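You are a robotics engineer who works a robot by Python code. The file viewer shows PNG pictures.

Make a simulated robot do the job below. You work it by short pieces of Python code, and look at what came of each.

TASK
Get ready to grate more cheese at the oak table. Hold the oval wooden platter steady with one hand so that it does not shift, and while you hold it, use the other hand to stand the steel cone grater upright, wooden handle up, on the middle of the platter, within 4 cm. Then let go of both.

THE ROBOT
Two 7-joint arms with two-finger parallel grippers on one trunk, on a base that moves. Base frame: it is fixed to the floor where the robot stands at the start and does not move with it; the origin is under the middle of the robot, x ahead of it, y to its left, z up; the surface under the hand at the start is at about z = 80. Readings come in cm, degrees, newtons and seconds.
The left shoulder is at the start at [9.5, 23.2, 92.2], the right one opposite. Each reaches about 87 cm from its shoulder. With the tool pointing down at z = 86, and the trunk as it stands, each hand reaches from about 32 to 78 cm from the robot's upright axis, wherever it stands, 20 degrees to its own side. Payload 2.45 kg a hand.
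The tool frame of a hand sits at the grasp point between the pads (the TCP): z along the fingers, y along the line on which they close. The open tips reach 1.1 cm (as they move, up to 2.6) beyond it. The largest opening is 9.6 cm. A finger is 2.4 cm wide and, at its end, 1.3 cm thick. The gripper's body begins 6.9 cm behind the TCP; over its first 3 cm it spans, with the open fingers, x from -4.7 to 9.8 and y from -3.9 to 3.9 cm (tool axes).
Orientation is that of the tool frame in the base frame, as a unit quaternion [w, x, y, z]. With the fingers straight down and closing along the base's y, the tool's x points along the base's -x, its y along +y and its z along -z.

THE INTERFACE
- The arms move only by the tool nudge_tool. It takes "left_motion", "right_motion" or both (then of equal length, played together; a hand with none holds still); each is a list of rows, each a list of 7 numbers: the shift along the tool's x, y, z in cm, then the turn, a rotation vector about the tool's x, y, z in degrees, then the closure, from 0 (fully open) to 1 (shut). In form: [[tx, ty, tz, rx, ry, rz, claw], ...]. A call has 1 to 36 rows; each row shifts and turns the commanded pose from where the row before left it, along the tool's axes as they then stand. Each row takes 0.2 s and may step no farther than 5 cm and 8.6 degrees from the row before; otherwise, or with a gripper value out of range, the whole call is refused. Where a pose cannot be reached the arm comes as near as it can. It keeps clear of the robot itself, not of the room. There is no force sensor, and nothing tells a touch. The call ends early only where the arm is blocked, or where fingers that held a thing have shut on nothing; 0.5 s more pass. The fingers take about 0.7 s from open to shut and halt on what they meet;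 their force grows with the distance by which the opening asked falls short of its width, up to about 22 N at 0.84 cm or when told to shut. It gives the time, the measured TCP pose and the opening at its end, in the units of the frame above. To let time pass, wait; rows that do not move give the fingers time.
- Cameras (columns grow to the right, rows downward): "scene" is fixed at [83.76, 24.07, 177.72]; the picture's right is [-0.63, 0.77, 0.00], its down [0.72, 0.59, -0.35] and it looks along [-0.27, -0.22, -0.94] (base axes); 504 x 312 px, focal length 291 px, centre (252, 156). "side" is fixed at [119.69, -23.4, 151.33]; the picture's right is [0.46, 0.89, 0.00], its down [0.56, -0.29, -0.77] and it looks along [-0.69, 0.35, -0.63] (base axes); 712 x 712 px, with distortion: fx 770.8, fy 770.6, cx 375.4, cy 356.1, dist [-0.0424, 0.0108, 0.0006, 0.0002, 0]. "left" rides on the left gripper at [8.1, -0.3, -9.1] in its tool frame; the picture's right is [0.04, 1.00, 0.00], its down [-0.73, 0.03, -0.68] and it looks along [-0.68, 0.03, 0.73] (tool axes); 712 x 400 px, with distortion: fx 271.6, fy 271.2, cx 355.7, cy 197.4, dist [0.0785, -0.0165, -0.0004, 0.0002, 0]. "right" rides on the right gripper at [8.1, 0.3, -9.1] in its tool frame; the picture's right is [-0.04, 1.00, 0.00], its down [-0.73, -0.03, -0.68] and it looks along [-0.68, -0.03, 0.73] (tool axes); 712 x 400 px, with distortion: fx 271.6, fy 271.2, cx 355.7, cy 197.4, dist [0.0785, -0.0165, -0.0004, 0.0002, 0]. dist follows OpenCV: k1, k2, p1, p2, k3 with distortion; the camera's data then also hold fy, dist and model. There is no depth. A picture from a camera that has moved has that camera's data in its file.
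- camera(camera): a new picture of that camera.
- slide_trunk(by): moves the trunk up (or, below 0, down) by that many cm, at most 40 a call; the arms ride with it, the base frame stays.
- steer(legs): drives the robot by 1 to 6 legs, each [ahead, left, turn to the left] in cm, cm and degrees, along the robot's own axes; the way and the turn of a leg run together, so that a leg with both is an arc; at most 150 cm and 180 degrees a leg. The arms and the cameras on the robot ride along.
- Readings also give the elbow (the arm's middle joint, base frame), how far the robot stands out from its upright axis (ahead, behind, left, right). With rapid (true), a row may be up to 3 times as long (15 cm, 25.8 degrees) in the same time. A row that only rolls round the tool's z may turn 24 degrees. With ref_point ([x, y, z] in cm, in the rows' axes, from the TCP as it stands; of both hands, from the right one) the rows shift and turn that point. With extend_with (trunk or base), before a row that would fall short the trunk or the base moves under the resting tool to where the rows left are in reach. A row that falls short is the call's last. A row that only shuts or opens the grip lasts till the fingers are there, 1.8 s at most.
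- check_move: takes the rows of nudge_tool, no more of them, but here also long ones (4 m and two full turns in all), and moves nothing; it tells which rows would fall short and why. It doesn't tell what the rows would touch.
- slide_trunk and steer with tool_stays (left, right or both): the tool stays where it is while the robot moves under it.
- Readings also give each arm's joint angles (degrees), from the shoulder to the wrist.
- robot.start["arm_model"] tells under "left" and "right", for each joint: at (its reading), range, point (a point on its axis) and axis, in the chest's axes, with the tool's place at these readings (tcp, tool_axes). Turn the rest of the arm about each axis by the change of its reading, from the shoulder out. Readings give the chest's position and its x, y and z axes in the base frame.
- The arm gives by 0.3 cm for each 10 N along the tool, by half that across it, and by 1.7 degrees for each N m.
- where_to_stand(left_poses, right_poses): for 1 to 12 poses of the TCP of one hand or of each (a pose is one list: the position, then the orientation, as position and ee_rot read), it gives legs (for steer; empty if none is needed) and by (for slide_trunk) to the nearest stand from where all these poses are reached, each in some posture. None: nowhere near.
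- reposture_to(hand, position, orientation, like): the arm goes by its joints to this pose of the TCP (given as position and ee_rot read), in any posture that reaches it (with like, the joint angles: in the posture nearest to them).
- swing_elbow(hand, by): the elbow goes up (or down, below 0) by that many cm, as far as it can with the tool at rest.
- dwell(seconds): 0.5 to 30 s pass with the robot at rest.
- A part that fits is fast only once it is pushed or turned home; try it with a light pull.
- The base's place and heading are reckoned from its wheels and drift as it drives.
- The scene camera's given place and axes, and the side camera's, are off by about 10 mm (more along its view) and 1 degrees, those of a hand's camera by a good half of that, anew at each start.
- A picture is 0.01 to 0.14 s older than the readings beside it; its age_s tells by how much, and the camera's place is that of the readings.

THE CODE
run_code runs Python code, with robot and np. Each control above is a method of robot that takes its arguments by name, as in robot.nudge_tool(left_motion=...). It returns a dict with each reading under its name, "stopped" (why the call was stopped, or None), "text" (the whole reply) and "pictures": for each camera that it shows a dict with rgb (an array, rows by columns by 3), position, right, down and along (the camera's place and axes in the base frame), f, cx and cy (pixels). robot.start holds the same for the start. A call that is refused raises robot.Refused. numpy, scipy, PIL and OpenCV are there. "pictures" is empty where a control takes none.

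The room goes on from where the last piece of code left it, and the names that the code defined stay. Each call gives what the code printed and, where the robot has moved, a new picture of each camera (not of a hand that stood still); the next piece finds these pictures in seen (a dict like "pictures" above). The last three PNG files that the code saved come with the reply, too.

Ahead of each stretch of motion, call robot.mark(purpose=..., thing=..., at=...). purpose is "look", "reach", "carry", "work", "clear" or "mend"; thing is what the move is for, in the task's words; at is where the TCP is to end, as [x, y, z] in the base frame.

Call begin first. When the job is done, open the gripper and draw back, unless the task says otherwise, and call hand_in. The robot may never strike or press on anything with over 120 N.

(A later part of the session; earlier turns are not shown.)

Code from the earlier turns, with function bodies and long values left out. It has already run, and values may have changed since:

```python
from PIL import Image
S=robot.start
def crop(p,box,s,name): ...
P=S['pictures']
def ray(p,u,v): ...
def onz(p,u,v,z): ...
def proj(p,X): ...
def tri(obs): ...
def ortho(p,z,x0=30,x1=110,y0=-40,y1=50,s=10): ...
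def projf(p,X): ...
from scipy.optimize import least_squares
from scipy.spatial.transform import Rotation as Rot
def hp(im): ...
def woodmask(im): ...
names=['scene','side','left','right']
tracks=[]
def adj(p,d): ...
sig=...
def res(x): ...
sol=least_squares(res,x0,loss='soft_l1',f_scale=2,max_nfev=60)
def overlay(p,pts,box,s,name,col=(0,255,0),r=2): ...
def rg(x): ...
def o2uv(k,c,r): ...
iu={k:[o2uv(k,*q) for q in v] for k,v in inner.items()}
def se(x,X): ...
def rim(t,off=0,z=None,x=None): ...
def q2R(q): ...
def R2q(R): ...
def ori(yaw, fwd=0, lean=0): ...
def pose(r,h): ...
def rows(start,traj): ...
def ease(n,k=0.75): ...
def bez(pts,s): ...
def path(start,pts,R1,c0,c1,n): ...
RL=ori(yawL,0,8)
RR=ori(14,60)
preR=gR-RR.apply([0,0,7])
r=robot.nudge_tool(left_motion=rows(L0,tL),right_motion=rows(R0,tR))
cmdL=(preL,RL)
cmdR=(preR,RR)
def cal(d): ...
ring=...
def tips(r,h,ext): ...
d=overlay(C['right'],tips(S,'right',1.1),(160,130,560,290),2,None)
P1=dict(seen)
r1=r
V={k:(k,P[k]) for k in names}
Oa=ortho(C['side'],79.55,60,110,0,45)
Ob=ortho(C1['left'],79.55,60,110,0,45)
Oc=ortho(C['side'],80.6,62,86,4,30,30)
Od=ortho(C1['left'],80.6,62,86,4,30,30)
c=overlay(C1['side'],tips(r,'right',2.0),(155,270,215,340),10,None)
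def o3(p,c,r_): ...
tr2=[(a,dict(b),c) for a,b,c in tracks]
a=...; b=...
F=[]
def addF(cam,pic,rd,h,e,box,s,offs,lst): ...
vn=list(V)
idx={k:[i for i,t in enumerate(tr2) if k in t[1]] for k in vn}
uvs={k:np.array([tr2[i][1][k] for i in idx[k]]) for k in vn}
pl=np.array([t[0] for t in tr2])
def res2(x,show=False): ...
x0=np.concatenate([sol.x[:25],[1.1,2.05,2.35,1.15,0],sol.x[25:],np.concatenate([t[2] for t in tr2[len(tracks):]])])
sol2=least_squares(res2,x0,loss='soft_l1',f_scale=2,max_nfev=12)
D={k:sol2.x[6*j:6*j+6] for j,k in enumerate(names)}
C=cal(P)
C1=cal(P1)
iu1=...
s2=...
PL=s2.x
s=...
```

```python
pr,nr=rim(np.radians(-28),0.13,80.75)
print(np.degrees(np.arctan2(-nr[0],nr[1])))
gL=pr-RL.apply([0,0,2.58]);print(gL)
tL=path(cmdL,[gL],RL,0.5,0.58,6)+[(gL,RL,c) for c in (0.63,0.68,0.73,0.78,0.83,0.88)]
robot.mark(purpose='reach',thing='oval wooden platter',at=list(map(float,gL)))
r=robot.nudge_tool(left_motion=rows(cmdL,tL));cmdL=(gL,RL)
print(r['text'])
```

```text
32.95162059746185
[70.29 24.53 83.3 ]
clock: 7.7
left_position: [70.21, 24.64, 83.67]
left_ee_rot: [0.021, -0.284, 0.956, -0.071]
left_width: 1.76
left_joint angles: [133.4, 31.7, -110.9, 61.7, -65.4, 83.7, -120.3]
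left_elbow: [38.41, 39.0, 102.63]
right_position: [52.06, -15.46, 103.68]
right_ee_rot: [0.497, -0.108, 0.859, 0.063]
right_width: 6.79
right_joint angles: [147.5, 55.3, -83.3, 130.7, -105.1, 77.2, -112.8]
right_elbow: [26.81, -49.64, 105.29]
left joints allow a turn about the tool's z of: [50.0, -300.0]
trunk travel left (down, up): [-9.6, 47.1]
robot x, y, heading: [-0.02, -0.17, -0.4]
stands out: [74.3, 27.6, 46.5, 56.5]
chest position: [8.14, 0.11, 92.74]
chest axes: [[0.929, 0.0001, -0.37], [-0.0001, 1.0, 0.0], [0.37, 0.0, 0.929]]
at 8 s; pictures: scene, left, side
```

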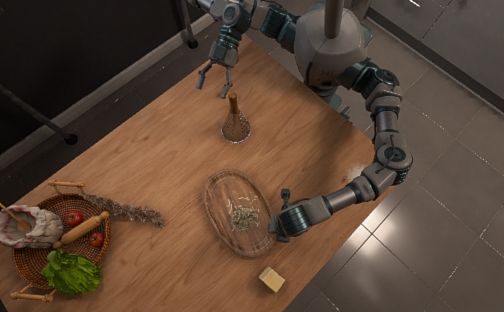

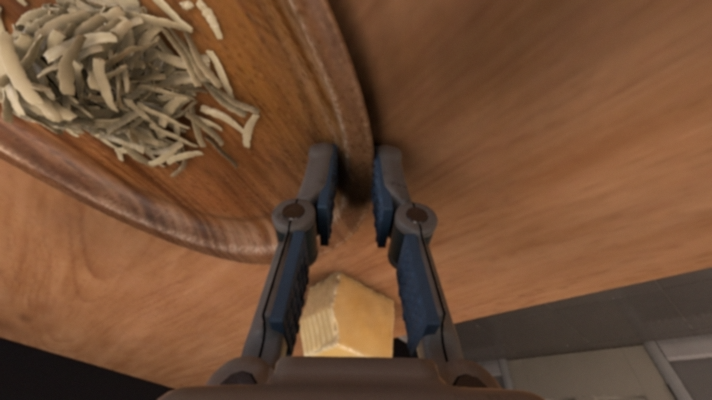

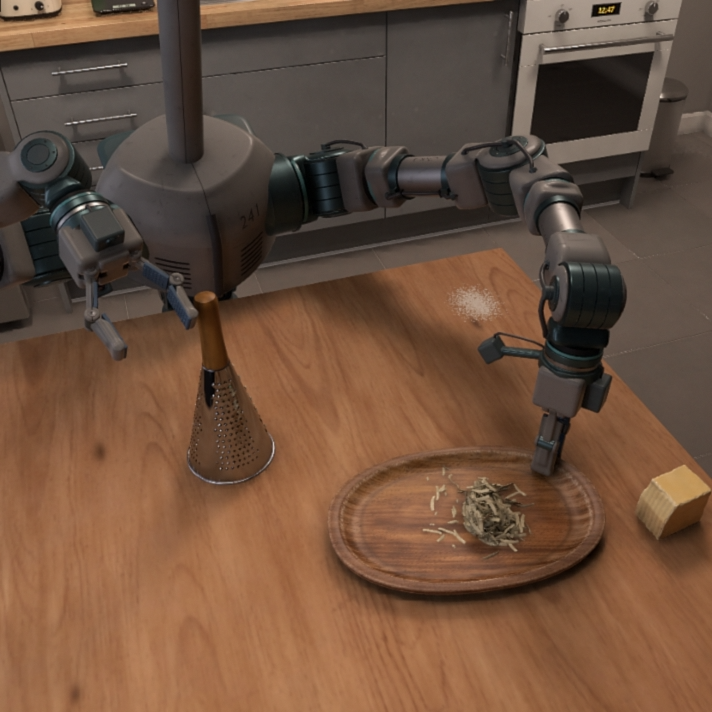

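```python
P2=dict(seen);C2=cal(P2)
pts=[rim(t)[0] for t in np.radians(np.arange(0,360,8))]
a=overlay(C['side'],pts,(315,420,625,610),4,None);b=overlay(C2['side'],pts,(315,420,625,610),4,None)
Image.fromarray(np.vstack([a,b])).save('a.png')
overlay(C2['left'],[rim(t)[0] for t in np.radians(np.arange(0,360,3))],(0,0,460,300),3,'b.png')
G=np.array([50.28,-9.02])
RR2=ori(24,55);gR=np.array([*G,100.4])
z0=RR.apply([0,0,1]);y0=RR.apply([0,1,0]);z2=RR2.apply([0,0,1])
pre2=gR-5.5*z2
tR=path(cmdR,[preR-8*z0-0.8*y0,pre2-5*z2],RR2,.3,.3,12)
def handpts(p,R,w):
    q=[]
    for sy in(-1,1):
        for z in np.arange(-7,2.21,.4):
            for x in(-1.2,0,1.2):
                for t in ((0,.65,1.3) if z>-1.2 else (0,1.2,2.4)): q.append([x,sy*(w/2+t),z])
    for x in np.arange(-4.7,9.9,1):
        for y in np.arange(-3.9,4,1.3): q.append([x,y,-6.9])
    return p+R.apply(q)
def clr(q,G,zb=80):
    zs=np.arange(0,23.9,.2);rad=np.interp(zs,[0,14.7,17,23.8],[5.5,1.55,1.3,1.3])
    d=np.linalg.norm(q[:,:2]-G,axis=1)
    return np.min(np.hypot(np.maximum(d[:,None]-rad,0),q[:,2:3]-zb-zs))
for p,R,c in tR+[(gR,RR2,.3)]: print(p,round(clr(handpts(p,R,6.8),G),2))
print(robot.check_move(right_motion=rows(cmdR,tR+[(gR,RR2,.3),(gR+[0,0,6],RR2,.3),(np.array([73.5,13.4,106.4]),ori(35,55),.3),(np.array([73.5,13.4,101]),ori(35,55),.3)]))['text'])
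```

```text
[ 51.56 -15.73 103.78] 0.82
[ 50.78 -15.97 104.23] 0.85
[ 49.78 -16.19 104.77] 0.84
[ 48.66 -16.32 105.33] 1.3
[ 47.49 -16.27 105.83] 2.18
[ 46.35 -16.03 106.23] 3.14
[ 45.31 -15.58 106.5 ] 4.01
[ 44.39 -14.96 106.63] 4.64
[ 43.64 -14.24 106.65] 5.14
[ 43.05 -13.51 106.58] 5.58
[ 42.65 -12.9  106.49] 5.94
[ 42.42 -12.52 106.42] 6.16
[ 50.28  -9.02 100.4 ] 2.1
every row is in reach
at 8 s; pictures: scene, side, a.png, b.png
```

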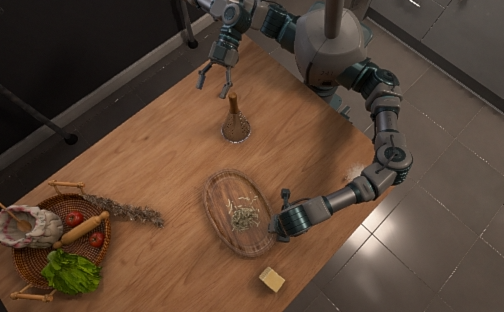

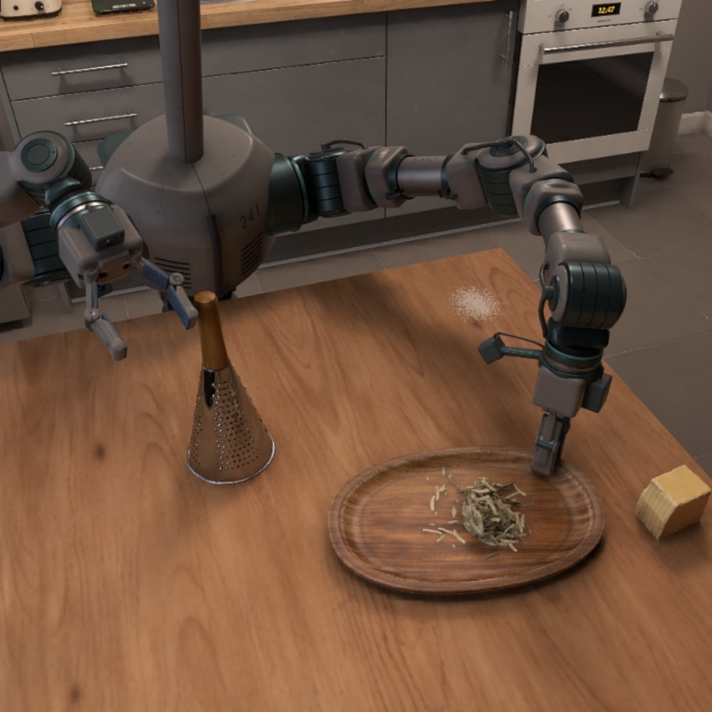

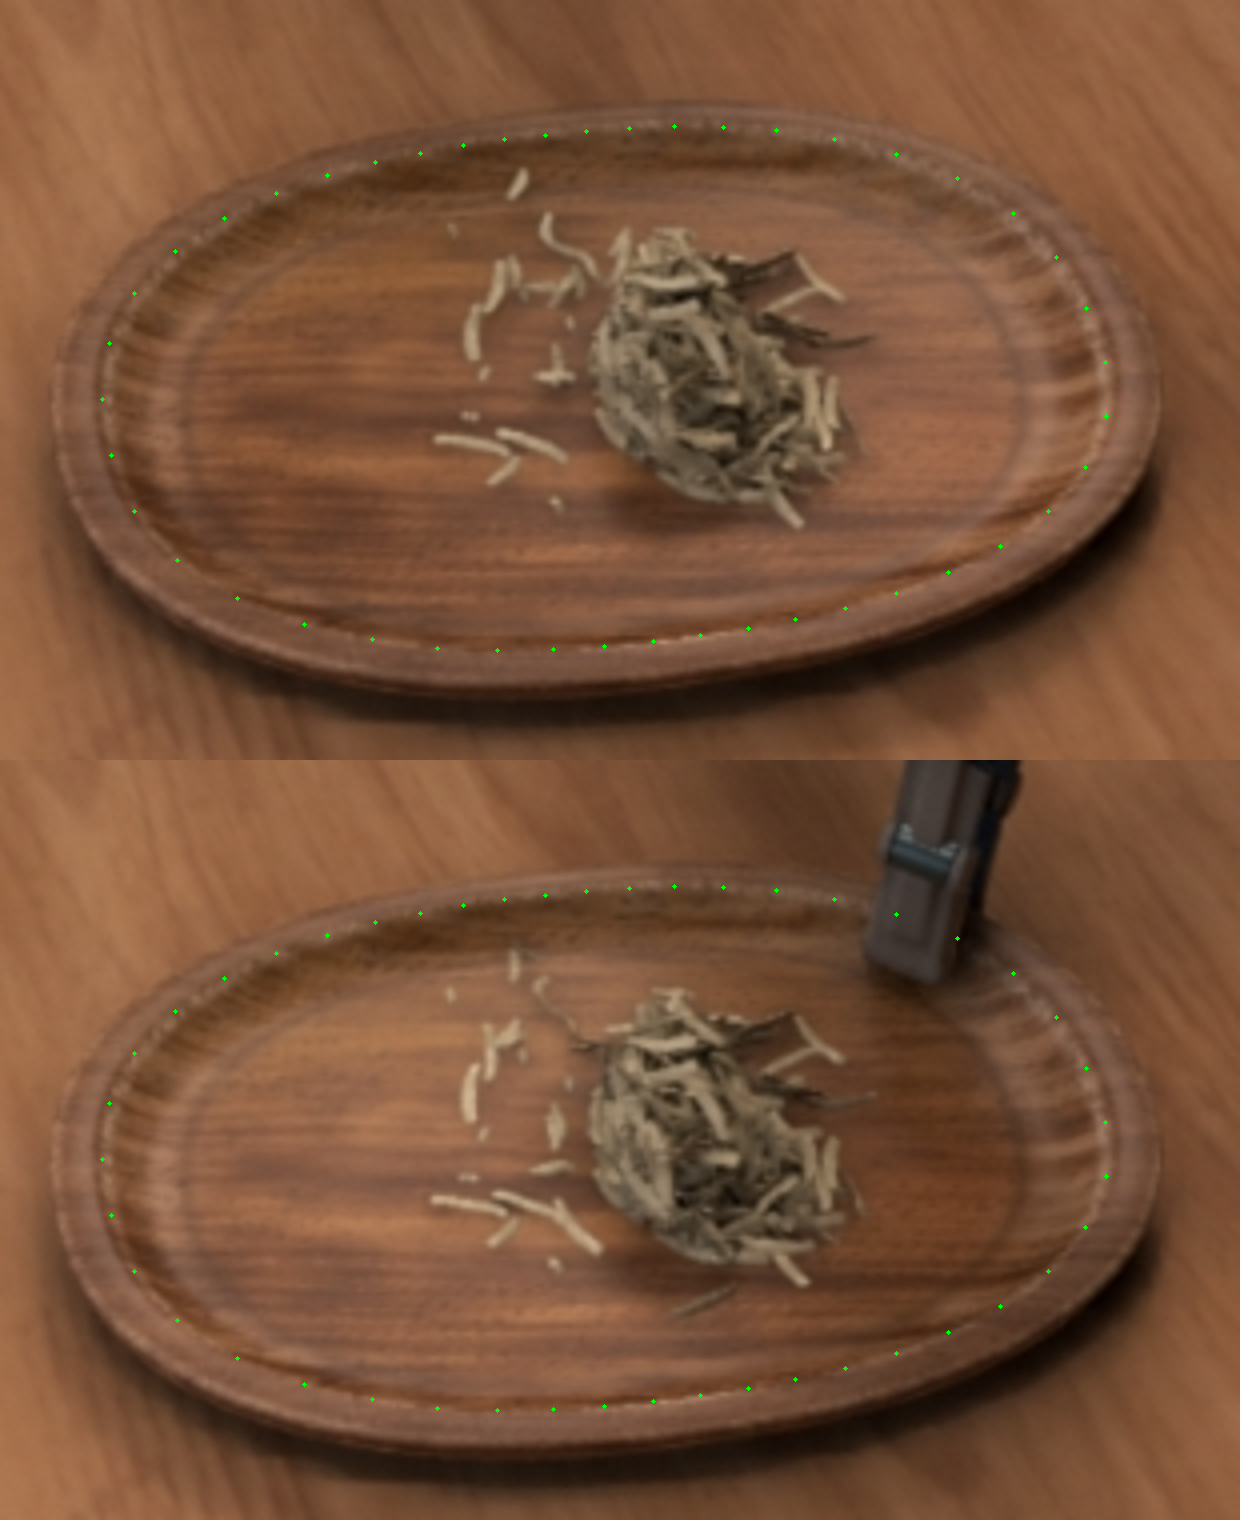

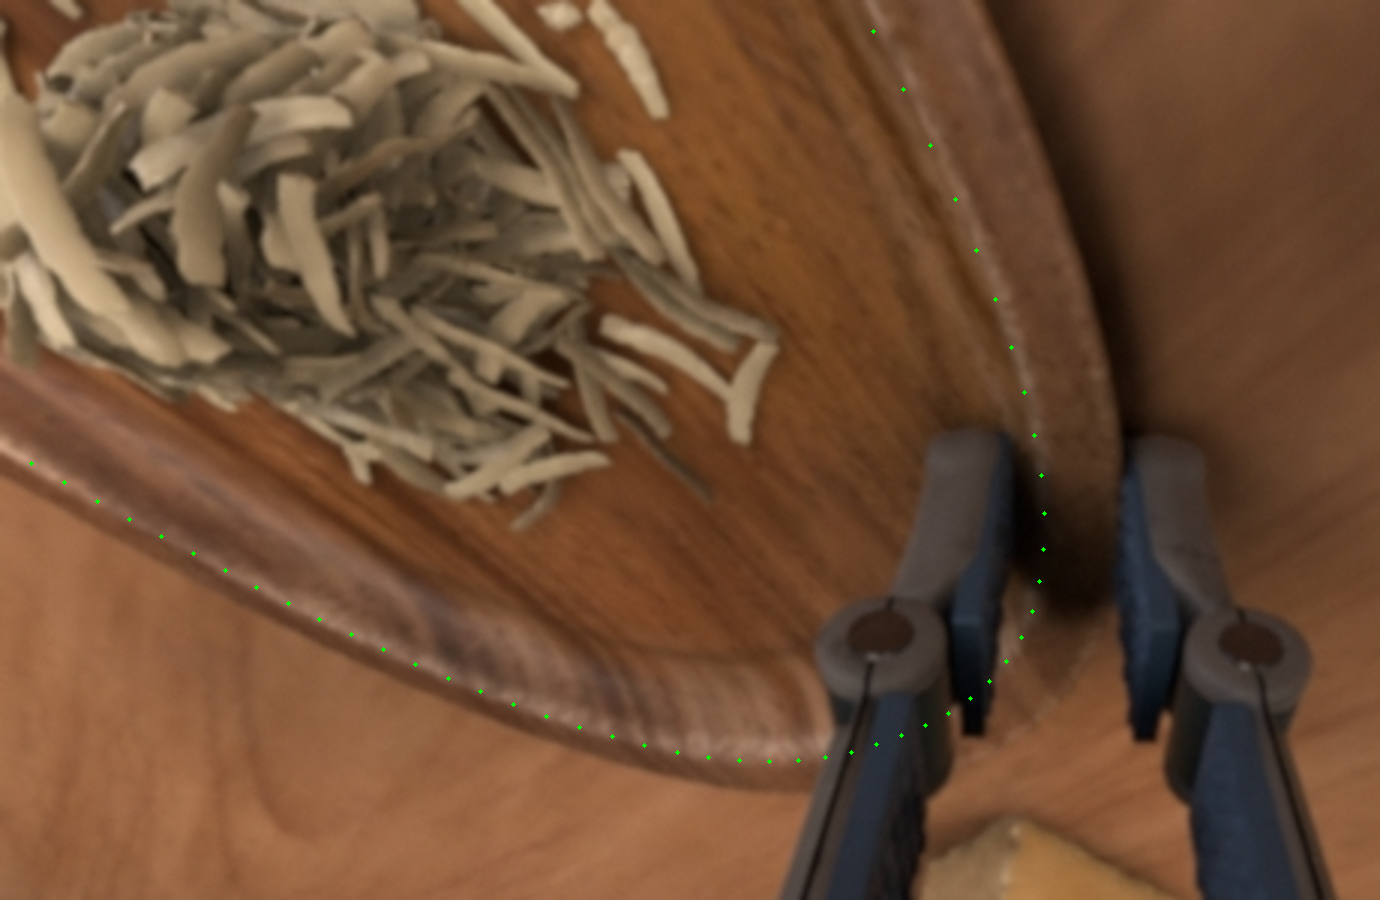

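```python
pre2=gR-6.0*z2
tR=path(cmdR,[preR-7*z0-1.2*y0,pre2-3.5*z2-1.0*y0,pre2],RR2,.3,.3,12)
print([round(clr(handpts(p,R,6.8),G),2) for p,R,c in tR])
assert min(clr(handpts(p,R,6.8),G) for p,R,c in tR)>0.7
robot.mark(purpose='mend',thing='steel cone grater',at=list(map(float,pre2)))
r=robot.nudge_tool(right_motion=rows(cmdR,tR));cmdR=(pre2,RR2)
print(r['text'],pre2)
```

```text
[np.float64(0.87), np.float64(0.92), np.float64(1.0), np.float64(1.59), np.float64(2.35), np.float64(2.9), np.float64(3.1), np.float64(3.13), np.float64(3.1), np.float64(3.03), np.float64(2.94), np.float64(2.88)]
clock: 10.6
left_position: [70.24, 24.63, 83.67]
left_ee_rot: [0.019, -0.284, 0.956, -0.07]
left_width: 1.76
left_joint angles: [133.4, 31.5, -110.8, 61.2, -65.3, 84.1, -120.5]
left_elbow: [38.6, 38.58, 102.78]
right_position: [45.75, -10.98, 104.12]
right_ee_rot: [0.455, -0.185, 0.866, 0.096]
right_width: 6.79
right_joint angles: [147.7, 51.5, -74.6, 133.4, -92.8, 79.4, -114.2]
right_elbow: [28.4, -48.37, 106.99]
right joints allow a turn about the tool's z of: [280.0, -50.0]
trunk travel left (down, up): [-9.6, 47.1]
robot x, y, heading: [-0.02, -0.17, -0.4]
stands out: [74.4, 27.6, 46.4, 55.4]
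chest position: [8.14, 0.12, 92.72]
chest axes: [[0.9289, -0.0001, -0.3703], [0.0, 1.0, -0.0001], [0.3703, 0.0001, 0.9289]] [ 45.79 -11.02 103.84]
at 11 s; pictures: scene, right, side
```

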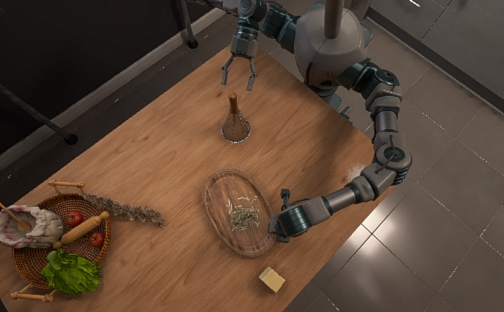

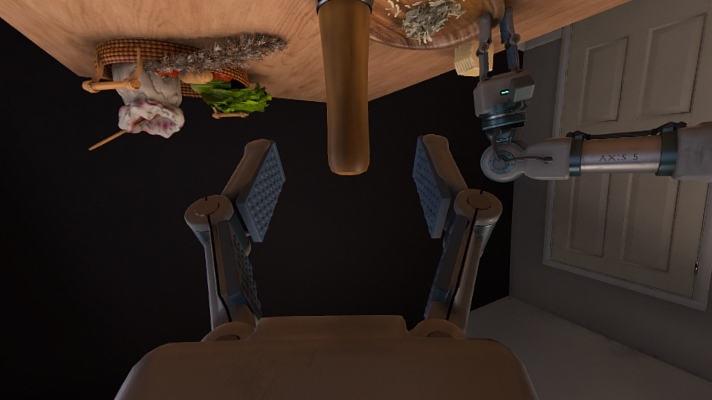

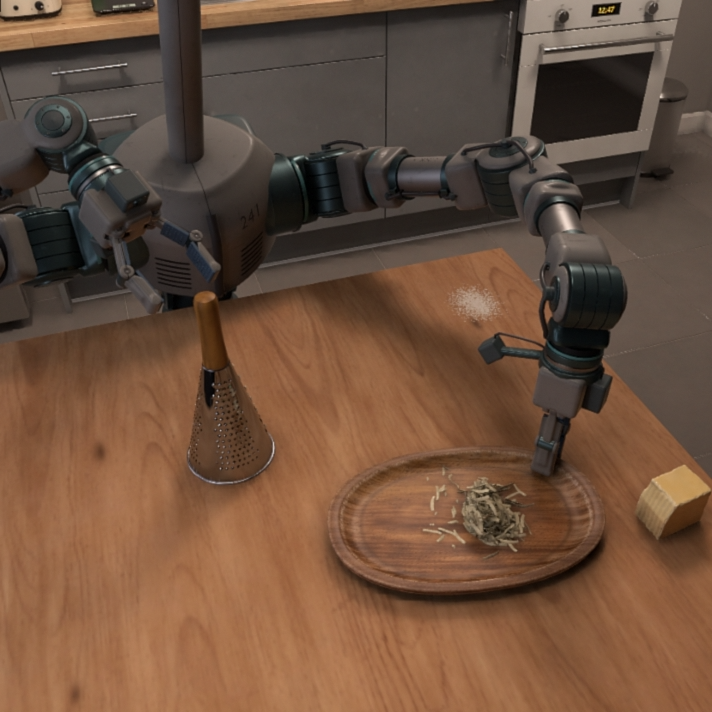

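```python
gR2=gR-0.3*z2
tR=path(cmdR,[gR2],RR2,.3,.5,6)+[(gR2,RR2,c) for c in (.6,.68,.75,.85,1.0)]
robot.mark(purpose='reach',thing='steel cone grater',at=list(map(float,gR2)))
r=robot.nudge_tool(right_motion=rows(cmdR,tR));cmdR=(gR2,RR2);rg_=r
print(r['text'],gR2)
```

```text
clock: 14.0
left_position: [70.25, 24.63, 83.67]
left_ee_rot: [0.019, -0.284, 0.956, -0.07]
left_width: 1.76
left_joint angles: [133.3, 31.5, -110.9, 61.2, -65.3, 84.0, -120.5]
left_elbow: [38.5, 38.88, 102.88]
right_position: [50.17, -8.89, 100.85]
right_ee_rot: [0.455, -0.184, 0.866, 0.097]
right_width: 2.41
right_joint angles: [142.8, 48.0, -80.2, 131.3, -102.4, 75.2, -113.0]
right_elbow: [30.71, -46.52, 105.8]
right joints allow a turn about the tool's z of: [290.0, -60.0]
trunk travel left (down, up): [-9.6, 47.1]
robot x, y, heading: [-0.02, -0.17, -0.4]
stands out: [74.4, 27.6, 46.4, 53.6]
chest position: [8.15, 0.12, 92.76]
chest axes: [[0.9291, -0.0001, -0.3698], [0.0, 1.0, -0.0002], [0.3698, 0.0001, 0.9291]] [ 50.06  -9.12 100.57]
at 14 s; pictures: scene, right, side
```

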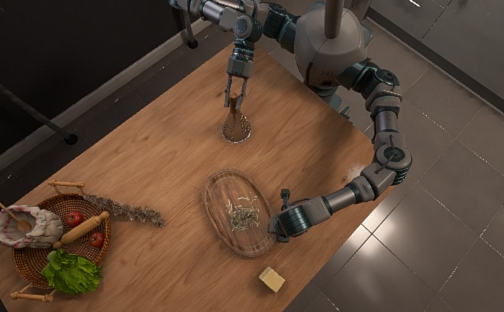

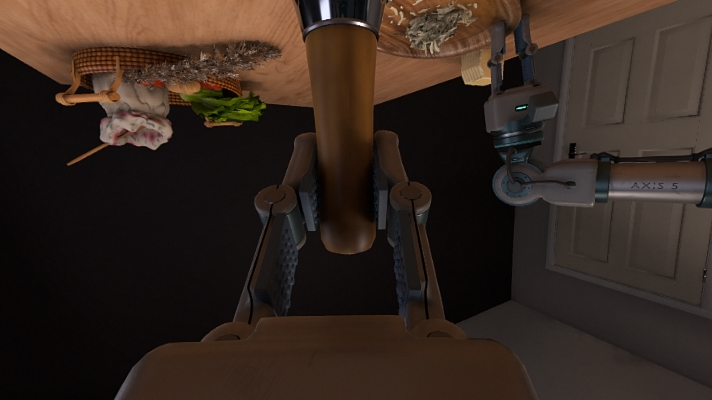

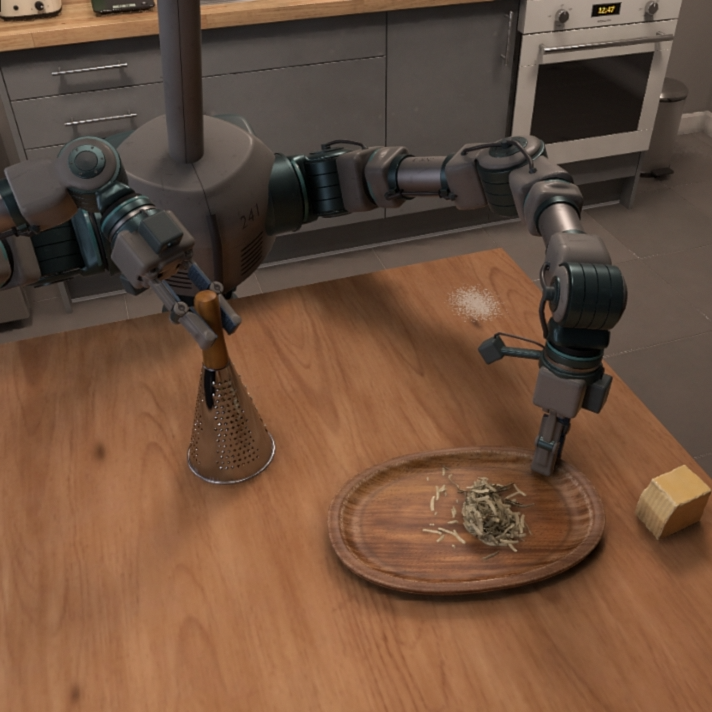

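```python
P3=dict(seen);C3=cal(P3)
o,d=ray(C3['right'],428,53); t=((np.array([74.5,13.5])-o[:2])@d[:2])/(d[:2]@d[:2]); top=(o+t*d)[2];print('heap top at most',top)
assert top<85
T=np.array([73.5,13.3]);RP=ori(35,55)
off=Rot.from_euler('z',11,degrees=True).apply(np.append(G-pose(rg_,'right')[0][:2],0))[:2]
hov=np.array([*(T-off),gR2[2]+5.5])
tR=path(cmdR,[gR2+[0,0,9],gR2*0.5+hov*0.5+[0,0,5],hov+[0,0,2.5],hov],RP,1,1,20)
print(np.array([p for p,_,_ in tR]))
robot.mark(purpose='carry',thing='steel cone grater',at=list(map(float,hov)))
r=robot.nudge_tool(right_motion=rows(cmdR,tR));cmdR=(hov,RP)
print(r['text'],hov)
```

```text
heap top at most 84.8916480697325
[[ 50.08  -9.1  101.2 ]
 [ 50.2   -8.98 102.1 ]
 [ 50.51  -8.68 103.16]
 [ 51.1   -8.11 104.27]
 [ 52.04  -7.2  105.31]
 [ 53.36  -5.92 106.22]
 [ 55.06  -4.29 106.96]
 [ 57.07  -2.34 107.51]
 [ 59.33  -0.16 107.88]
 [ 61.71   2.14 108.07]
 [ 64.09   4.45 108.13]
 [ 66.35   6.63 108.06]
 [ 68.37   8.57 107.91]
 [ 70.06  10.21 107.69]
 [ 71.38  11.49 107.42]
 [ 72.32  12.39 107.11]
 [ 72.91  12.97 106.8 ]
 [ 73.22  13.27 106.5 ]
 [ 73.34  13.39 106.25]
 [ 73.37  13.41 106.07]]
clock: 18.9
left_position: [70.26, 24.63, 83.67]
left_ee_rot: [0.019, -0.285, 0.956, -0.071]
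left_width: 1.76
left_joint angles: [133.6, 31.5, -110.8, 61.6, -65.3, 84.1, -120.1]
left_elbow: [38.29, 38.58, 102.57]
right_position: [73.27, 13.45, 106.37]
right_ee_rot: [0.442, -0.264, 0.846, 0.137]
right_width: 2.41
right_joint angles: [135.5, -0.8, -80.8, 52.8, -97.8, 60.0, -154.4]
right_elbow: [40.65, -19.9, 106.57]
right joints allow a turn about the tool's z of: [330.0, -10.0]
trunk travel left (down, up): [-9.6, 47.1]
robot x, y, heading: [-0.02, -0.17, -0.4]
stands out: [77.0, 27.6, 46.6, 28.8]
chest position: [8.32, 0.2, 92.69]
chest axes: [[0.9283, -0.0006, -0.372], [0.0, 1.0, -0.0017], [0.372, 0.0016, 0.9282]] [ 73.37  13.41 106.07]
at 19 s; pictures: scene, right, side
```

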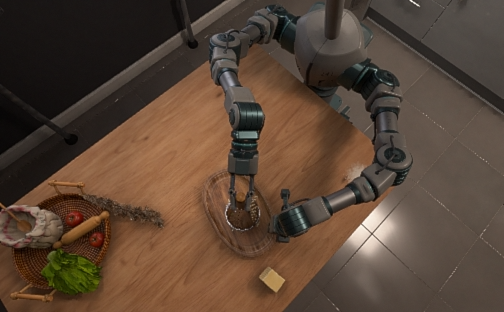

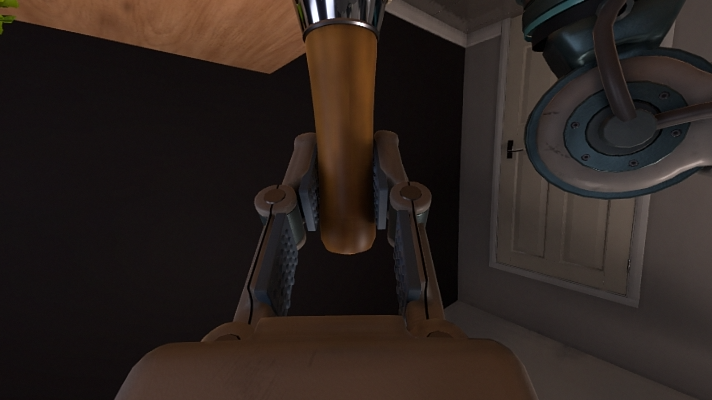

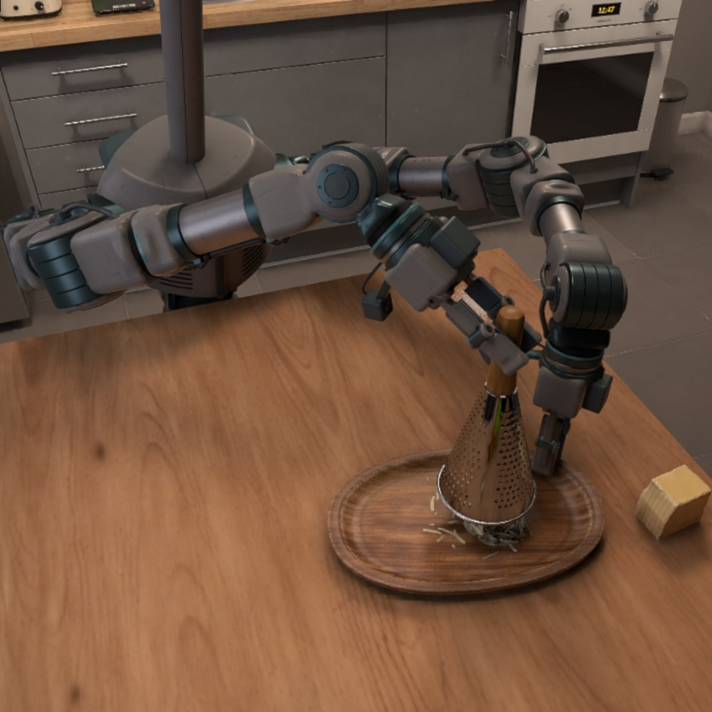

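```python
P4=dict(seen);P4['left']=robot.camera(camera='left')['pictures']['left'];C4=cal(P4)
def circ(c,z,rad=5.32,n=36): return [[c[0]+rad*np.cos(t),c[1]+rad*np.sin(t),z] for t in np.linspace(0,2*np.pi,n,endpoint=False)]
pg,Rg=pose(rg_,'right');ringT=Rg.inv().apply(np.array(circ([50.14,-9.05],80.25))-pg)
p,R=pose(r,'right');rw=p+R.apply(ringT);print(rw.mean(0),rw[:,2].min(),rw[:,2].max())
overlay(C4['side'],list(rw)+circ(T,81),(400,380,600,580),5,'a.png')
overlay(C4['left'],list(rw)+circ(T,81),(0,0,460,300),3,'b.png')
overlay(C4['scene'],list(rw),(195,160,295,270),8,'c.png');
```

```text
[73.21 13.19 85.77] 85.74109811667799 85.80110023227398
at 19 s; pictures: a.png, b.png, c.png
```

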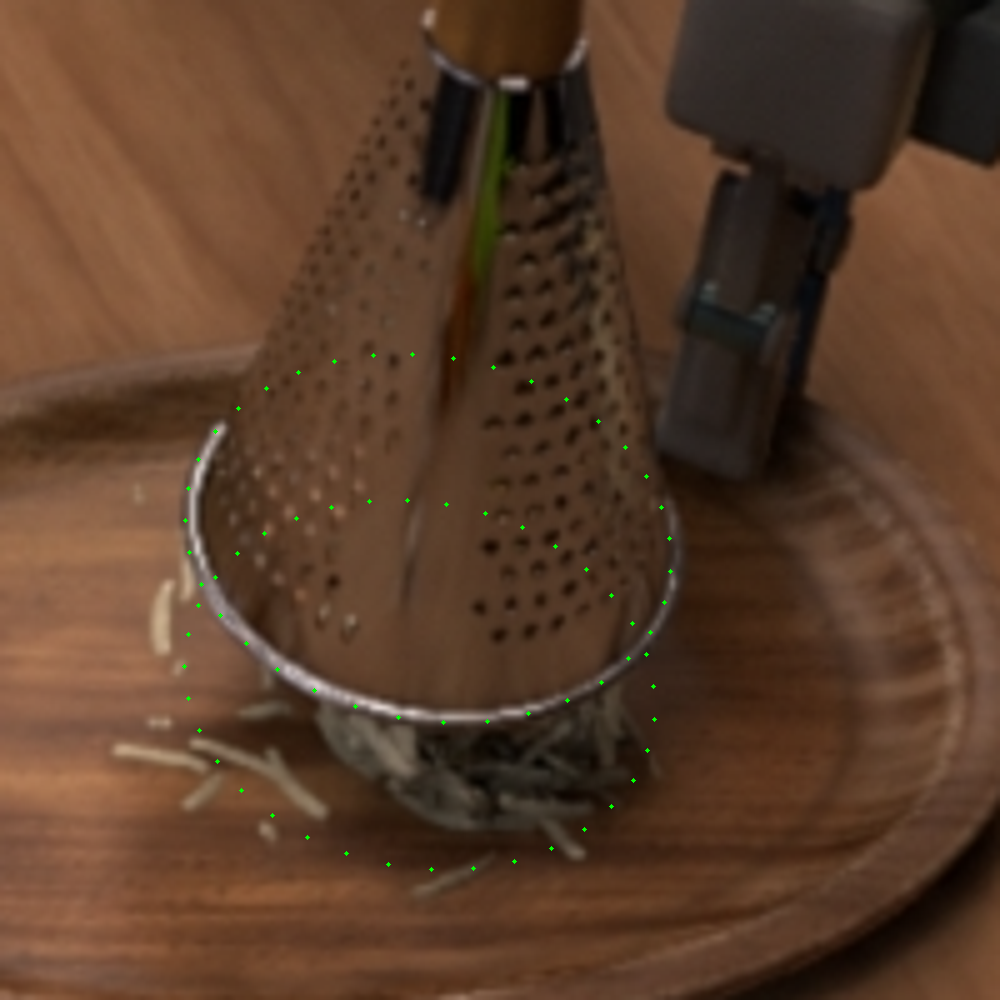

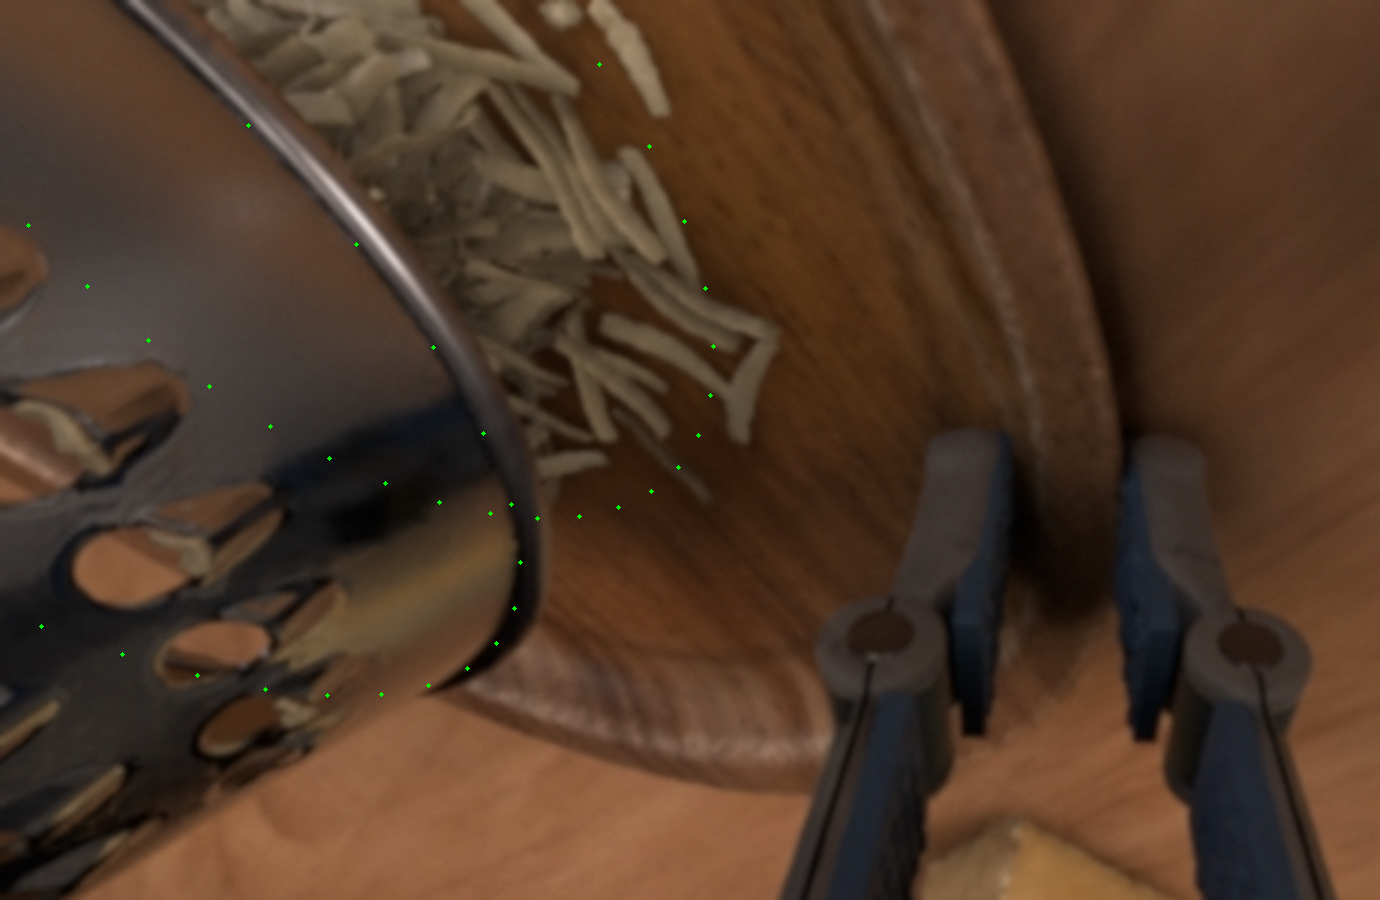

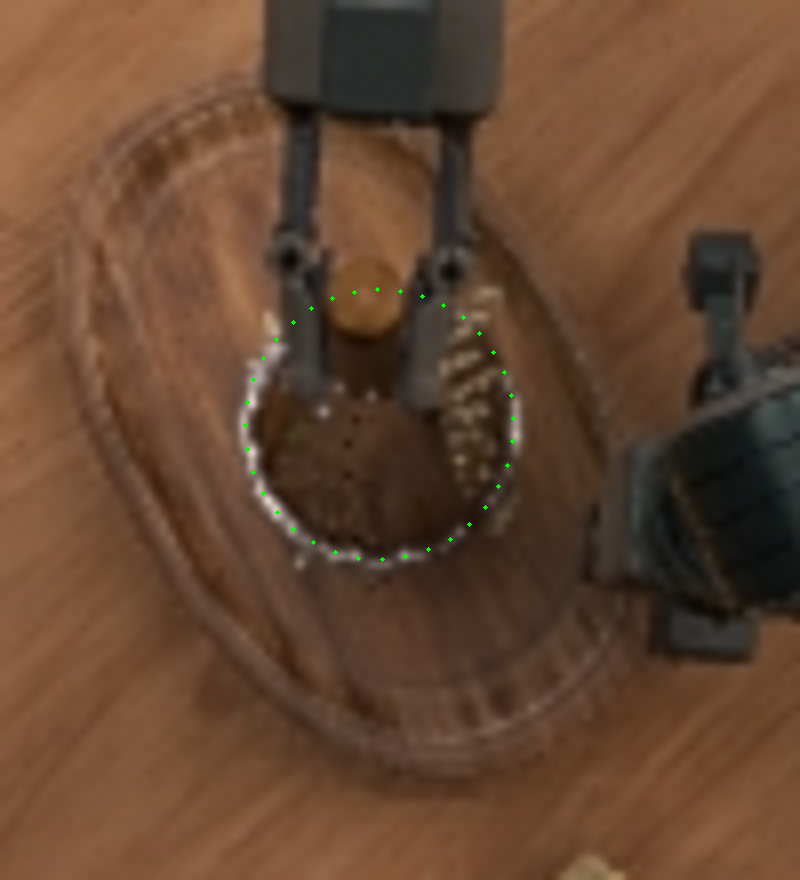

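```python
mid=hov+[0.3,0,-2.6]; fin=hov+[0.3,0,-4.9]
robot.mark(purpose='carry',thing='steel cone grater',at=list(map(float,fin)))
r=robot.nudge_tool(right_motion=rows(cmdR,path(cmdR,[mid],RP,1,1,5)));cmdR=(mid,RP)
print(r['text'],mid)
def look(r):
    Q=cal({k:robot.camera(camera=k)['pictures'][k] for k in ('side','left')})
    p,R=pose(r,'right');rw=p+R.apply(ringT);print(rw.mean(0))
    overlay(Q['side'],list(rw),(400,380,600,580),5,'a.png');overlay(Q['left'],list(rw),(0,0,460,300),3,'b.png')
look(r)
```

```text
clock: 20.2
left_position: [70.26, 24.63, 83.67]
left_ee_rot: [0.019, -0.285, 0.956, -0.071]
left_width: 1.76
left_joint angles: [133.6, 31.5, -110.8, 61.6, -65.3, 84.1, -120.1]
left_elbow: [38.29, 38.58, 102.57]
right_position: [73.68, 13.47, 103.62]
right_ee_rot: [0.442, -0.264, 0.846, 0.137]
right_width: 2.41
right_joint angles: [133.3, 0.6, -82.2, 56.2, -99.7, 58.0, -152.1]
right_elbow: [41.34, -20.59, 105.1]
right joints allow a turn about the tool's z of: [330.0, -10.0]
trunk travel left (down, up): [-9.6, 47.1]
robot x, y, heading: [-0.02, -0.17, -0.4]
stands out: [77.4, 27.6, 46.6, 28.8]
chest position: [8.33, 0.2, 92.69]
chest axes: [[0.9282, -0.0006, -0.3721], [0.0, 1.0, -0.0017], [0.3721, 0.0016, 0.9282]] [ 73.67  13.41 103.47]
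[73.62 13.21 83.02]
at 20 s; pictures: scene, right, side, a.png, b.png
```

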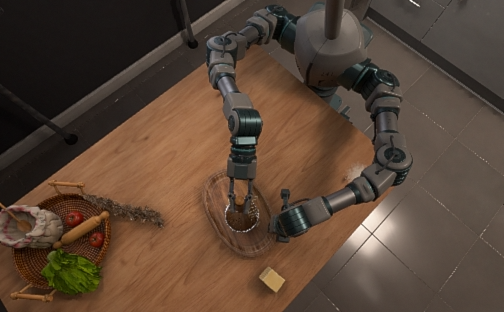

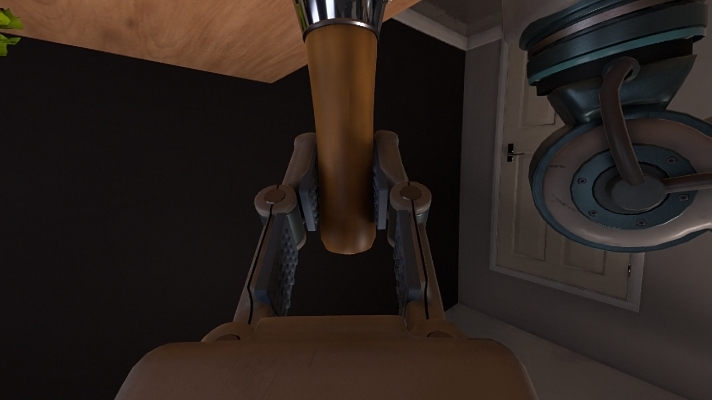

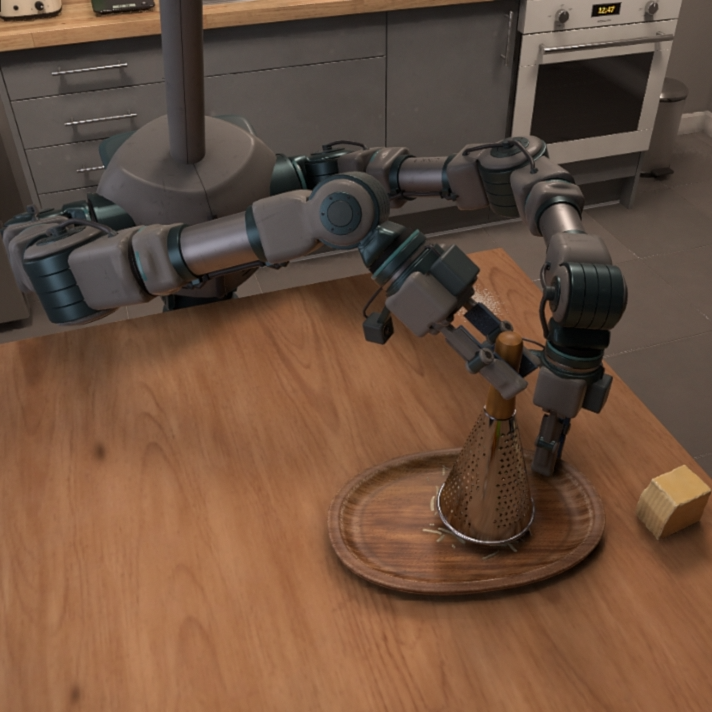

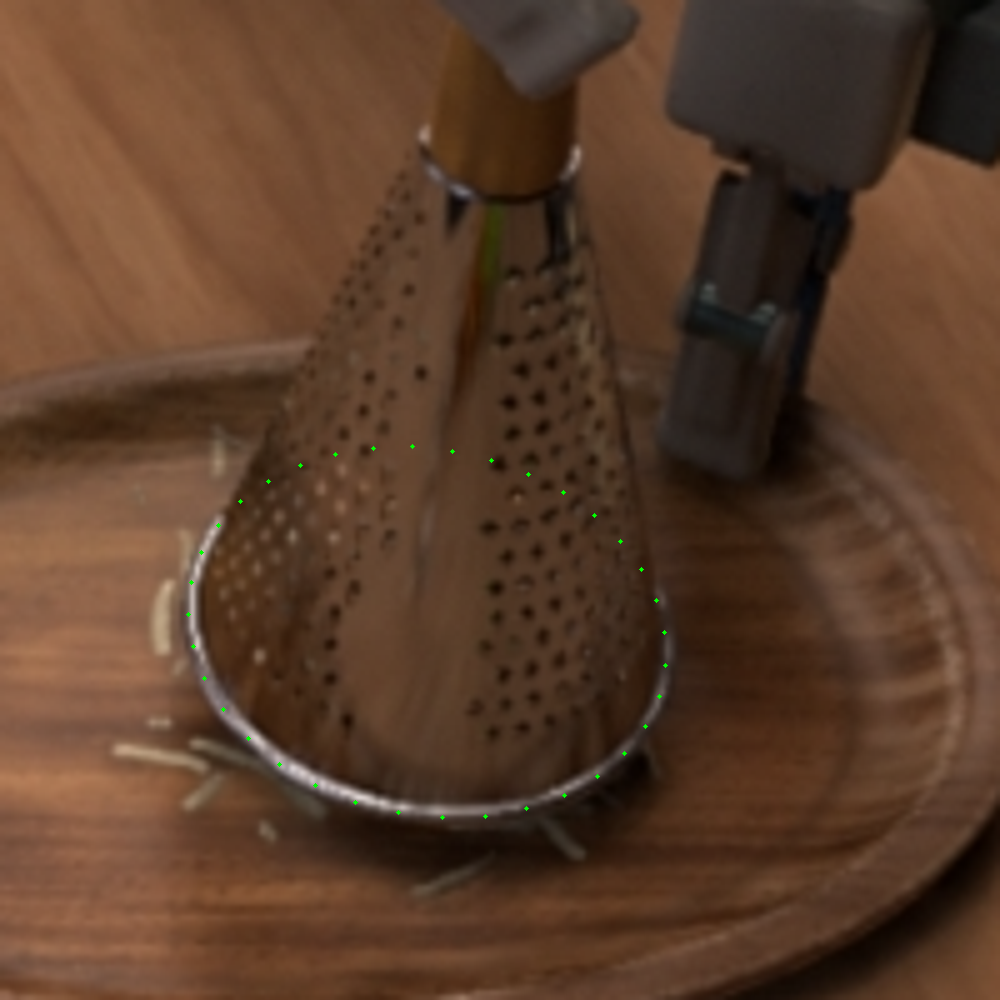

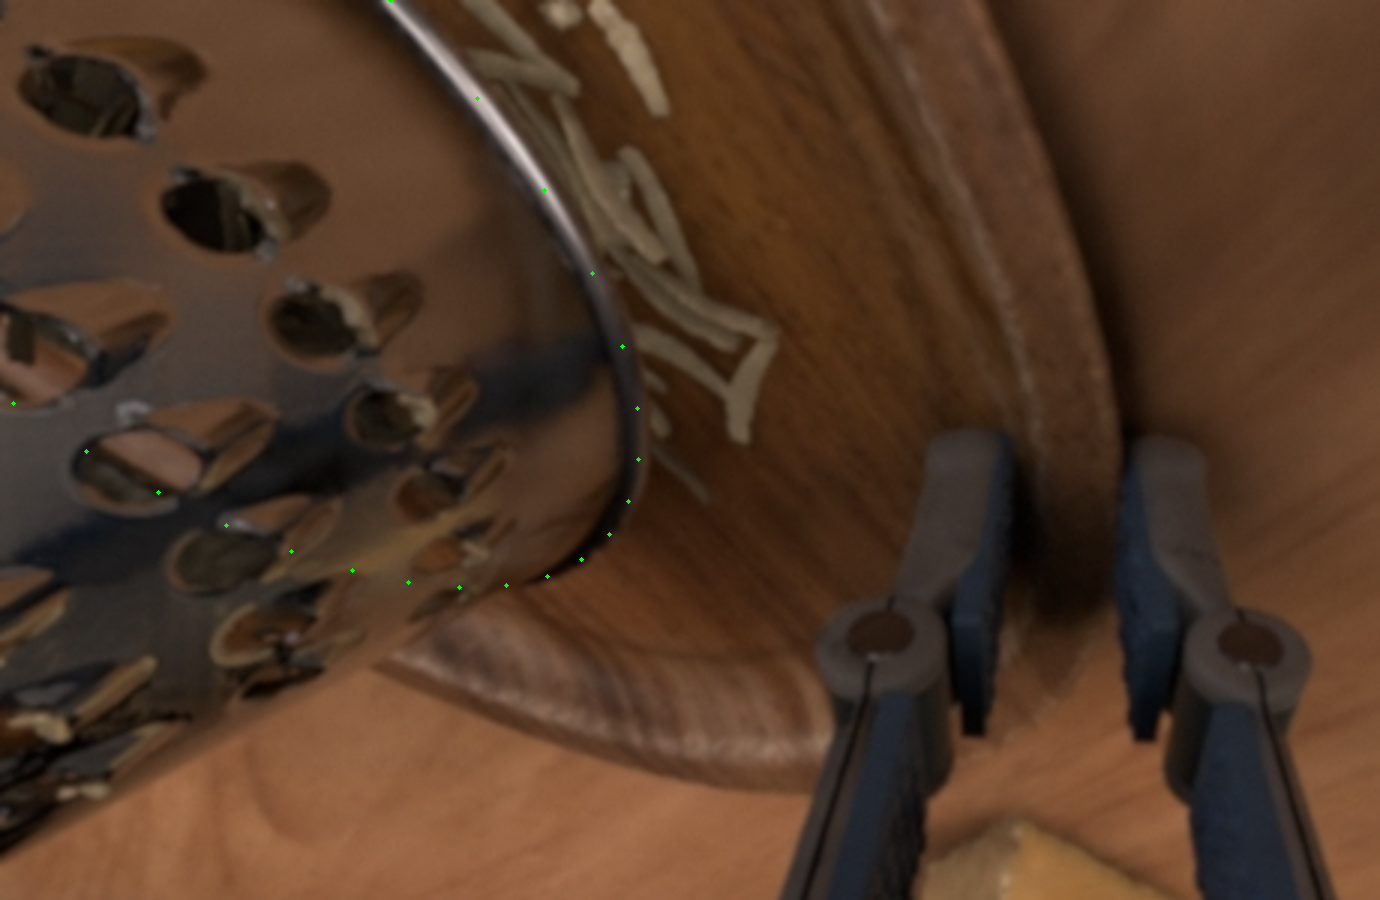

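```python
r=robot.nudge_tool(right_motion=rows(cmdR,path(cmdR,[fin],RP,1,1,6)));cmdR=(fin,RP)
print(r['text'],fin);look(r)
```

```text
clock: 21.9
left_position: [70.21, 24.74, 83.51]
left_ee_rot: [0.02, -0.284, 0.956, -0.069]
left_width: 1.76
left_joint angles: [133.5, 31.5, -110.8, 61.5, -65.3, 84.0, -120.2]
left_elbow: [38.15, 38.79, 102.69]
right_position: [73.68, 13.32, 101.74]
right_ee_rot: [0.442, -0.266, 0.845, 0.14]
right_width: 2.41
right_joint angles: [131.6, 2.0, -83.1, 59.4, -101.3, 56.3, -150.3]
right_elbow: [41.82, -21.73, 103.98]
right joints allow a turn about the tool's z of: [350.0, -20.0]
trunk travel left (down, up): [-9.6, 47.1]
robot x, y, heading: [-0.01, -0.17, -0.4]
stands out: [77.4, 27.6, 46.6, 29.2]
chest position: [8.28, 0.18, 92.7]
chest axes: [[0.9285, -0.0006, -0.3713], [0.0, 1.0, -0.0015], [0.3713, 0.0014, 0.9285]] [ 73.67  13.41 101.17]
[73.61 13.13 81.14]
at 22 s; pictures: scene, right, side, a.png, b.png
```

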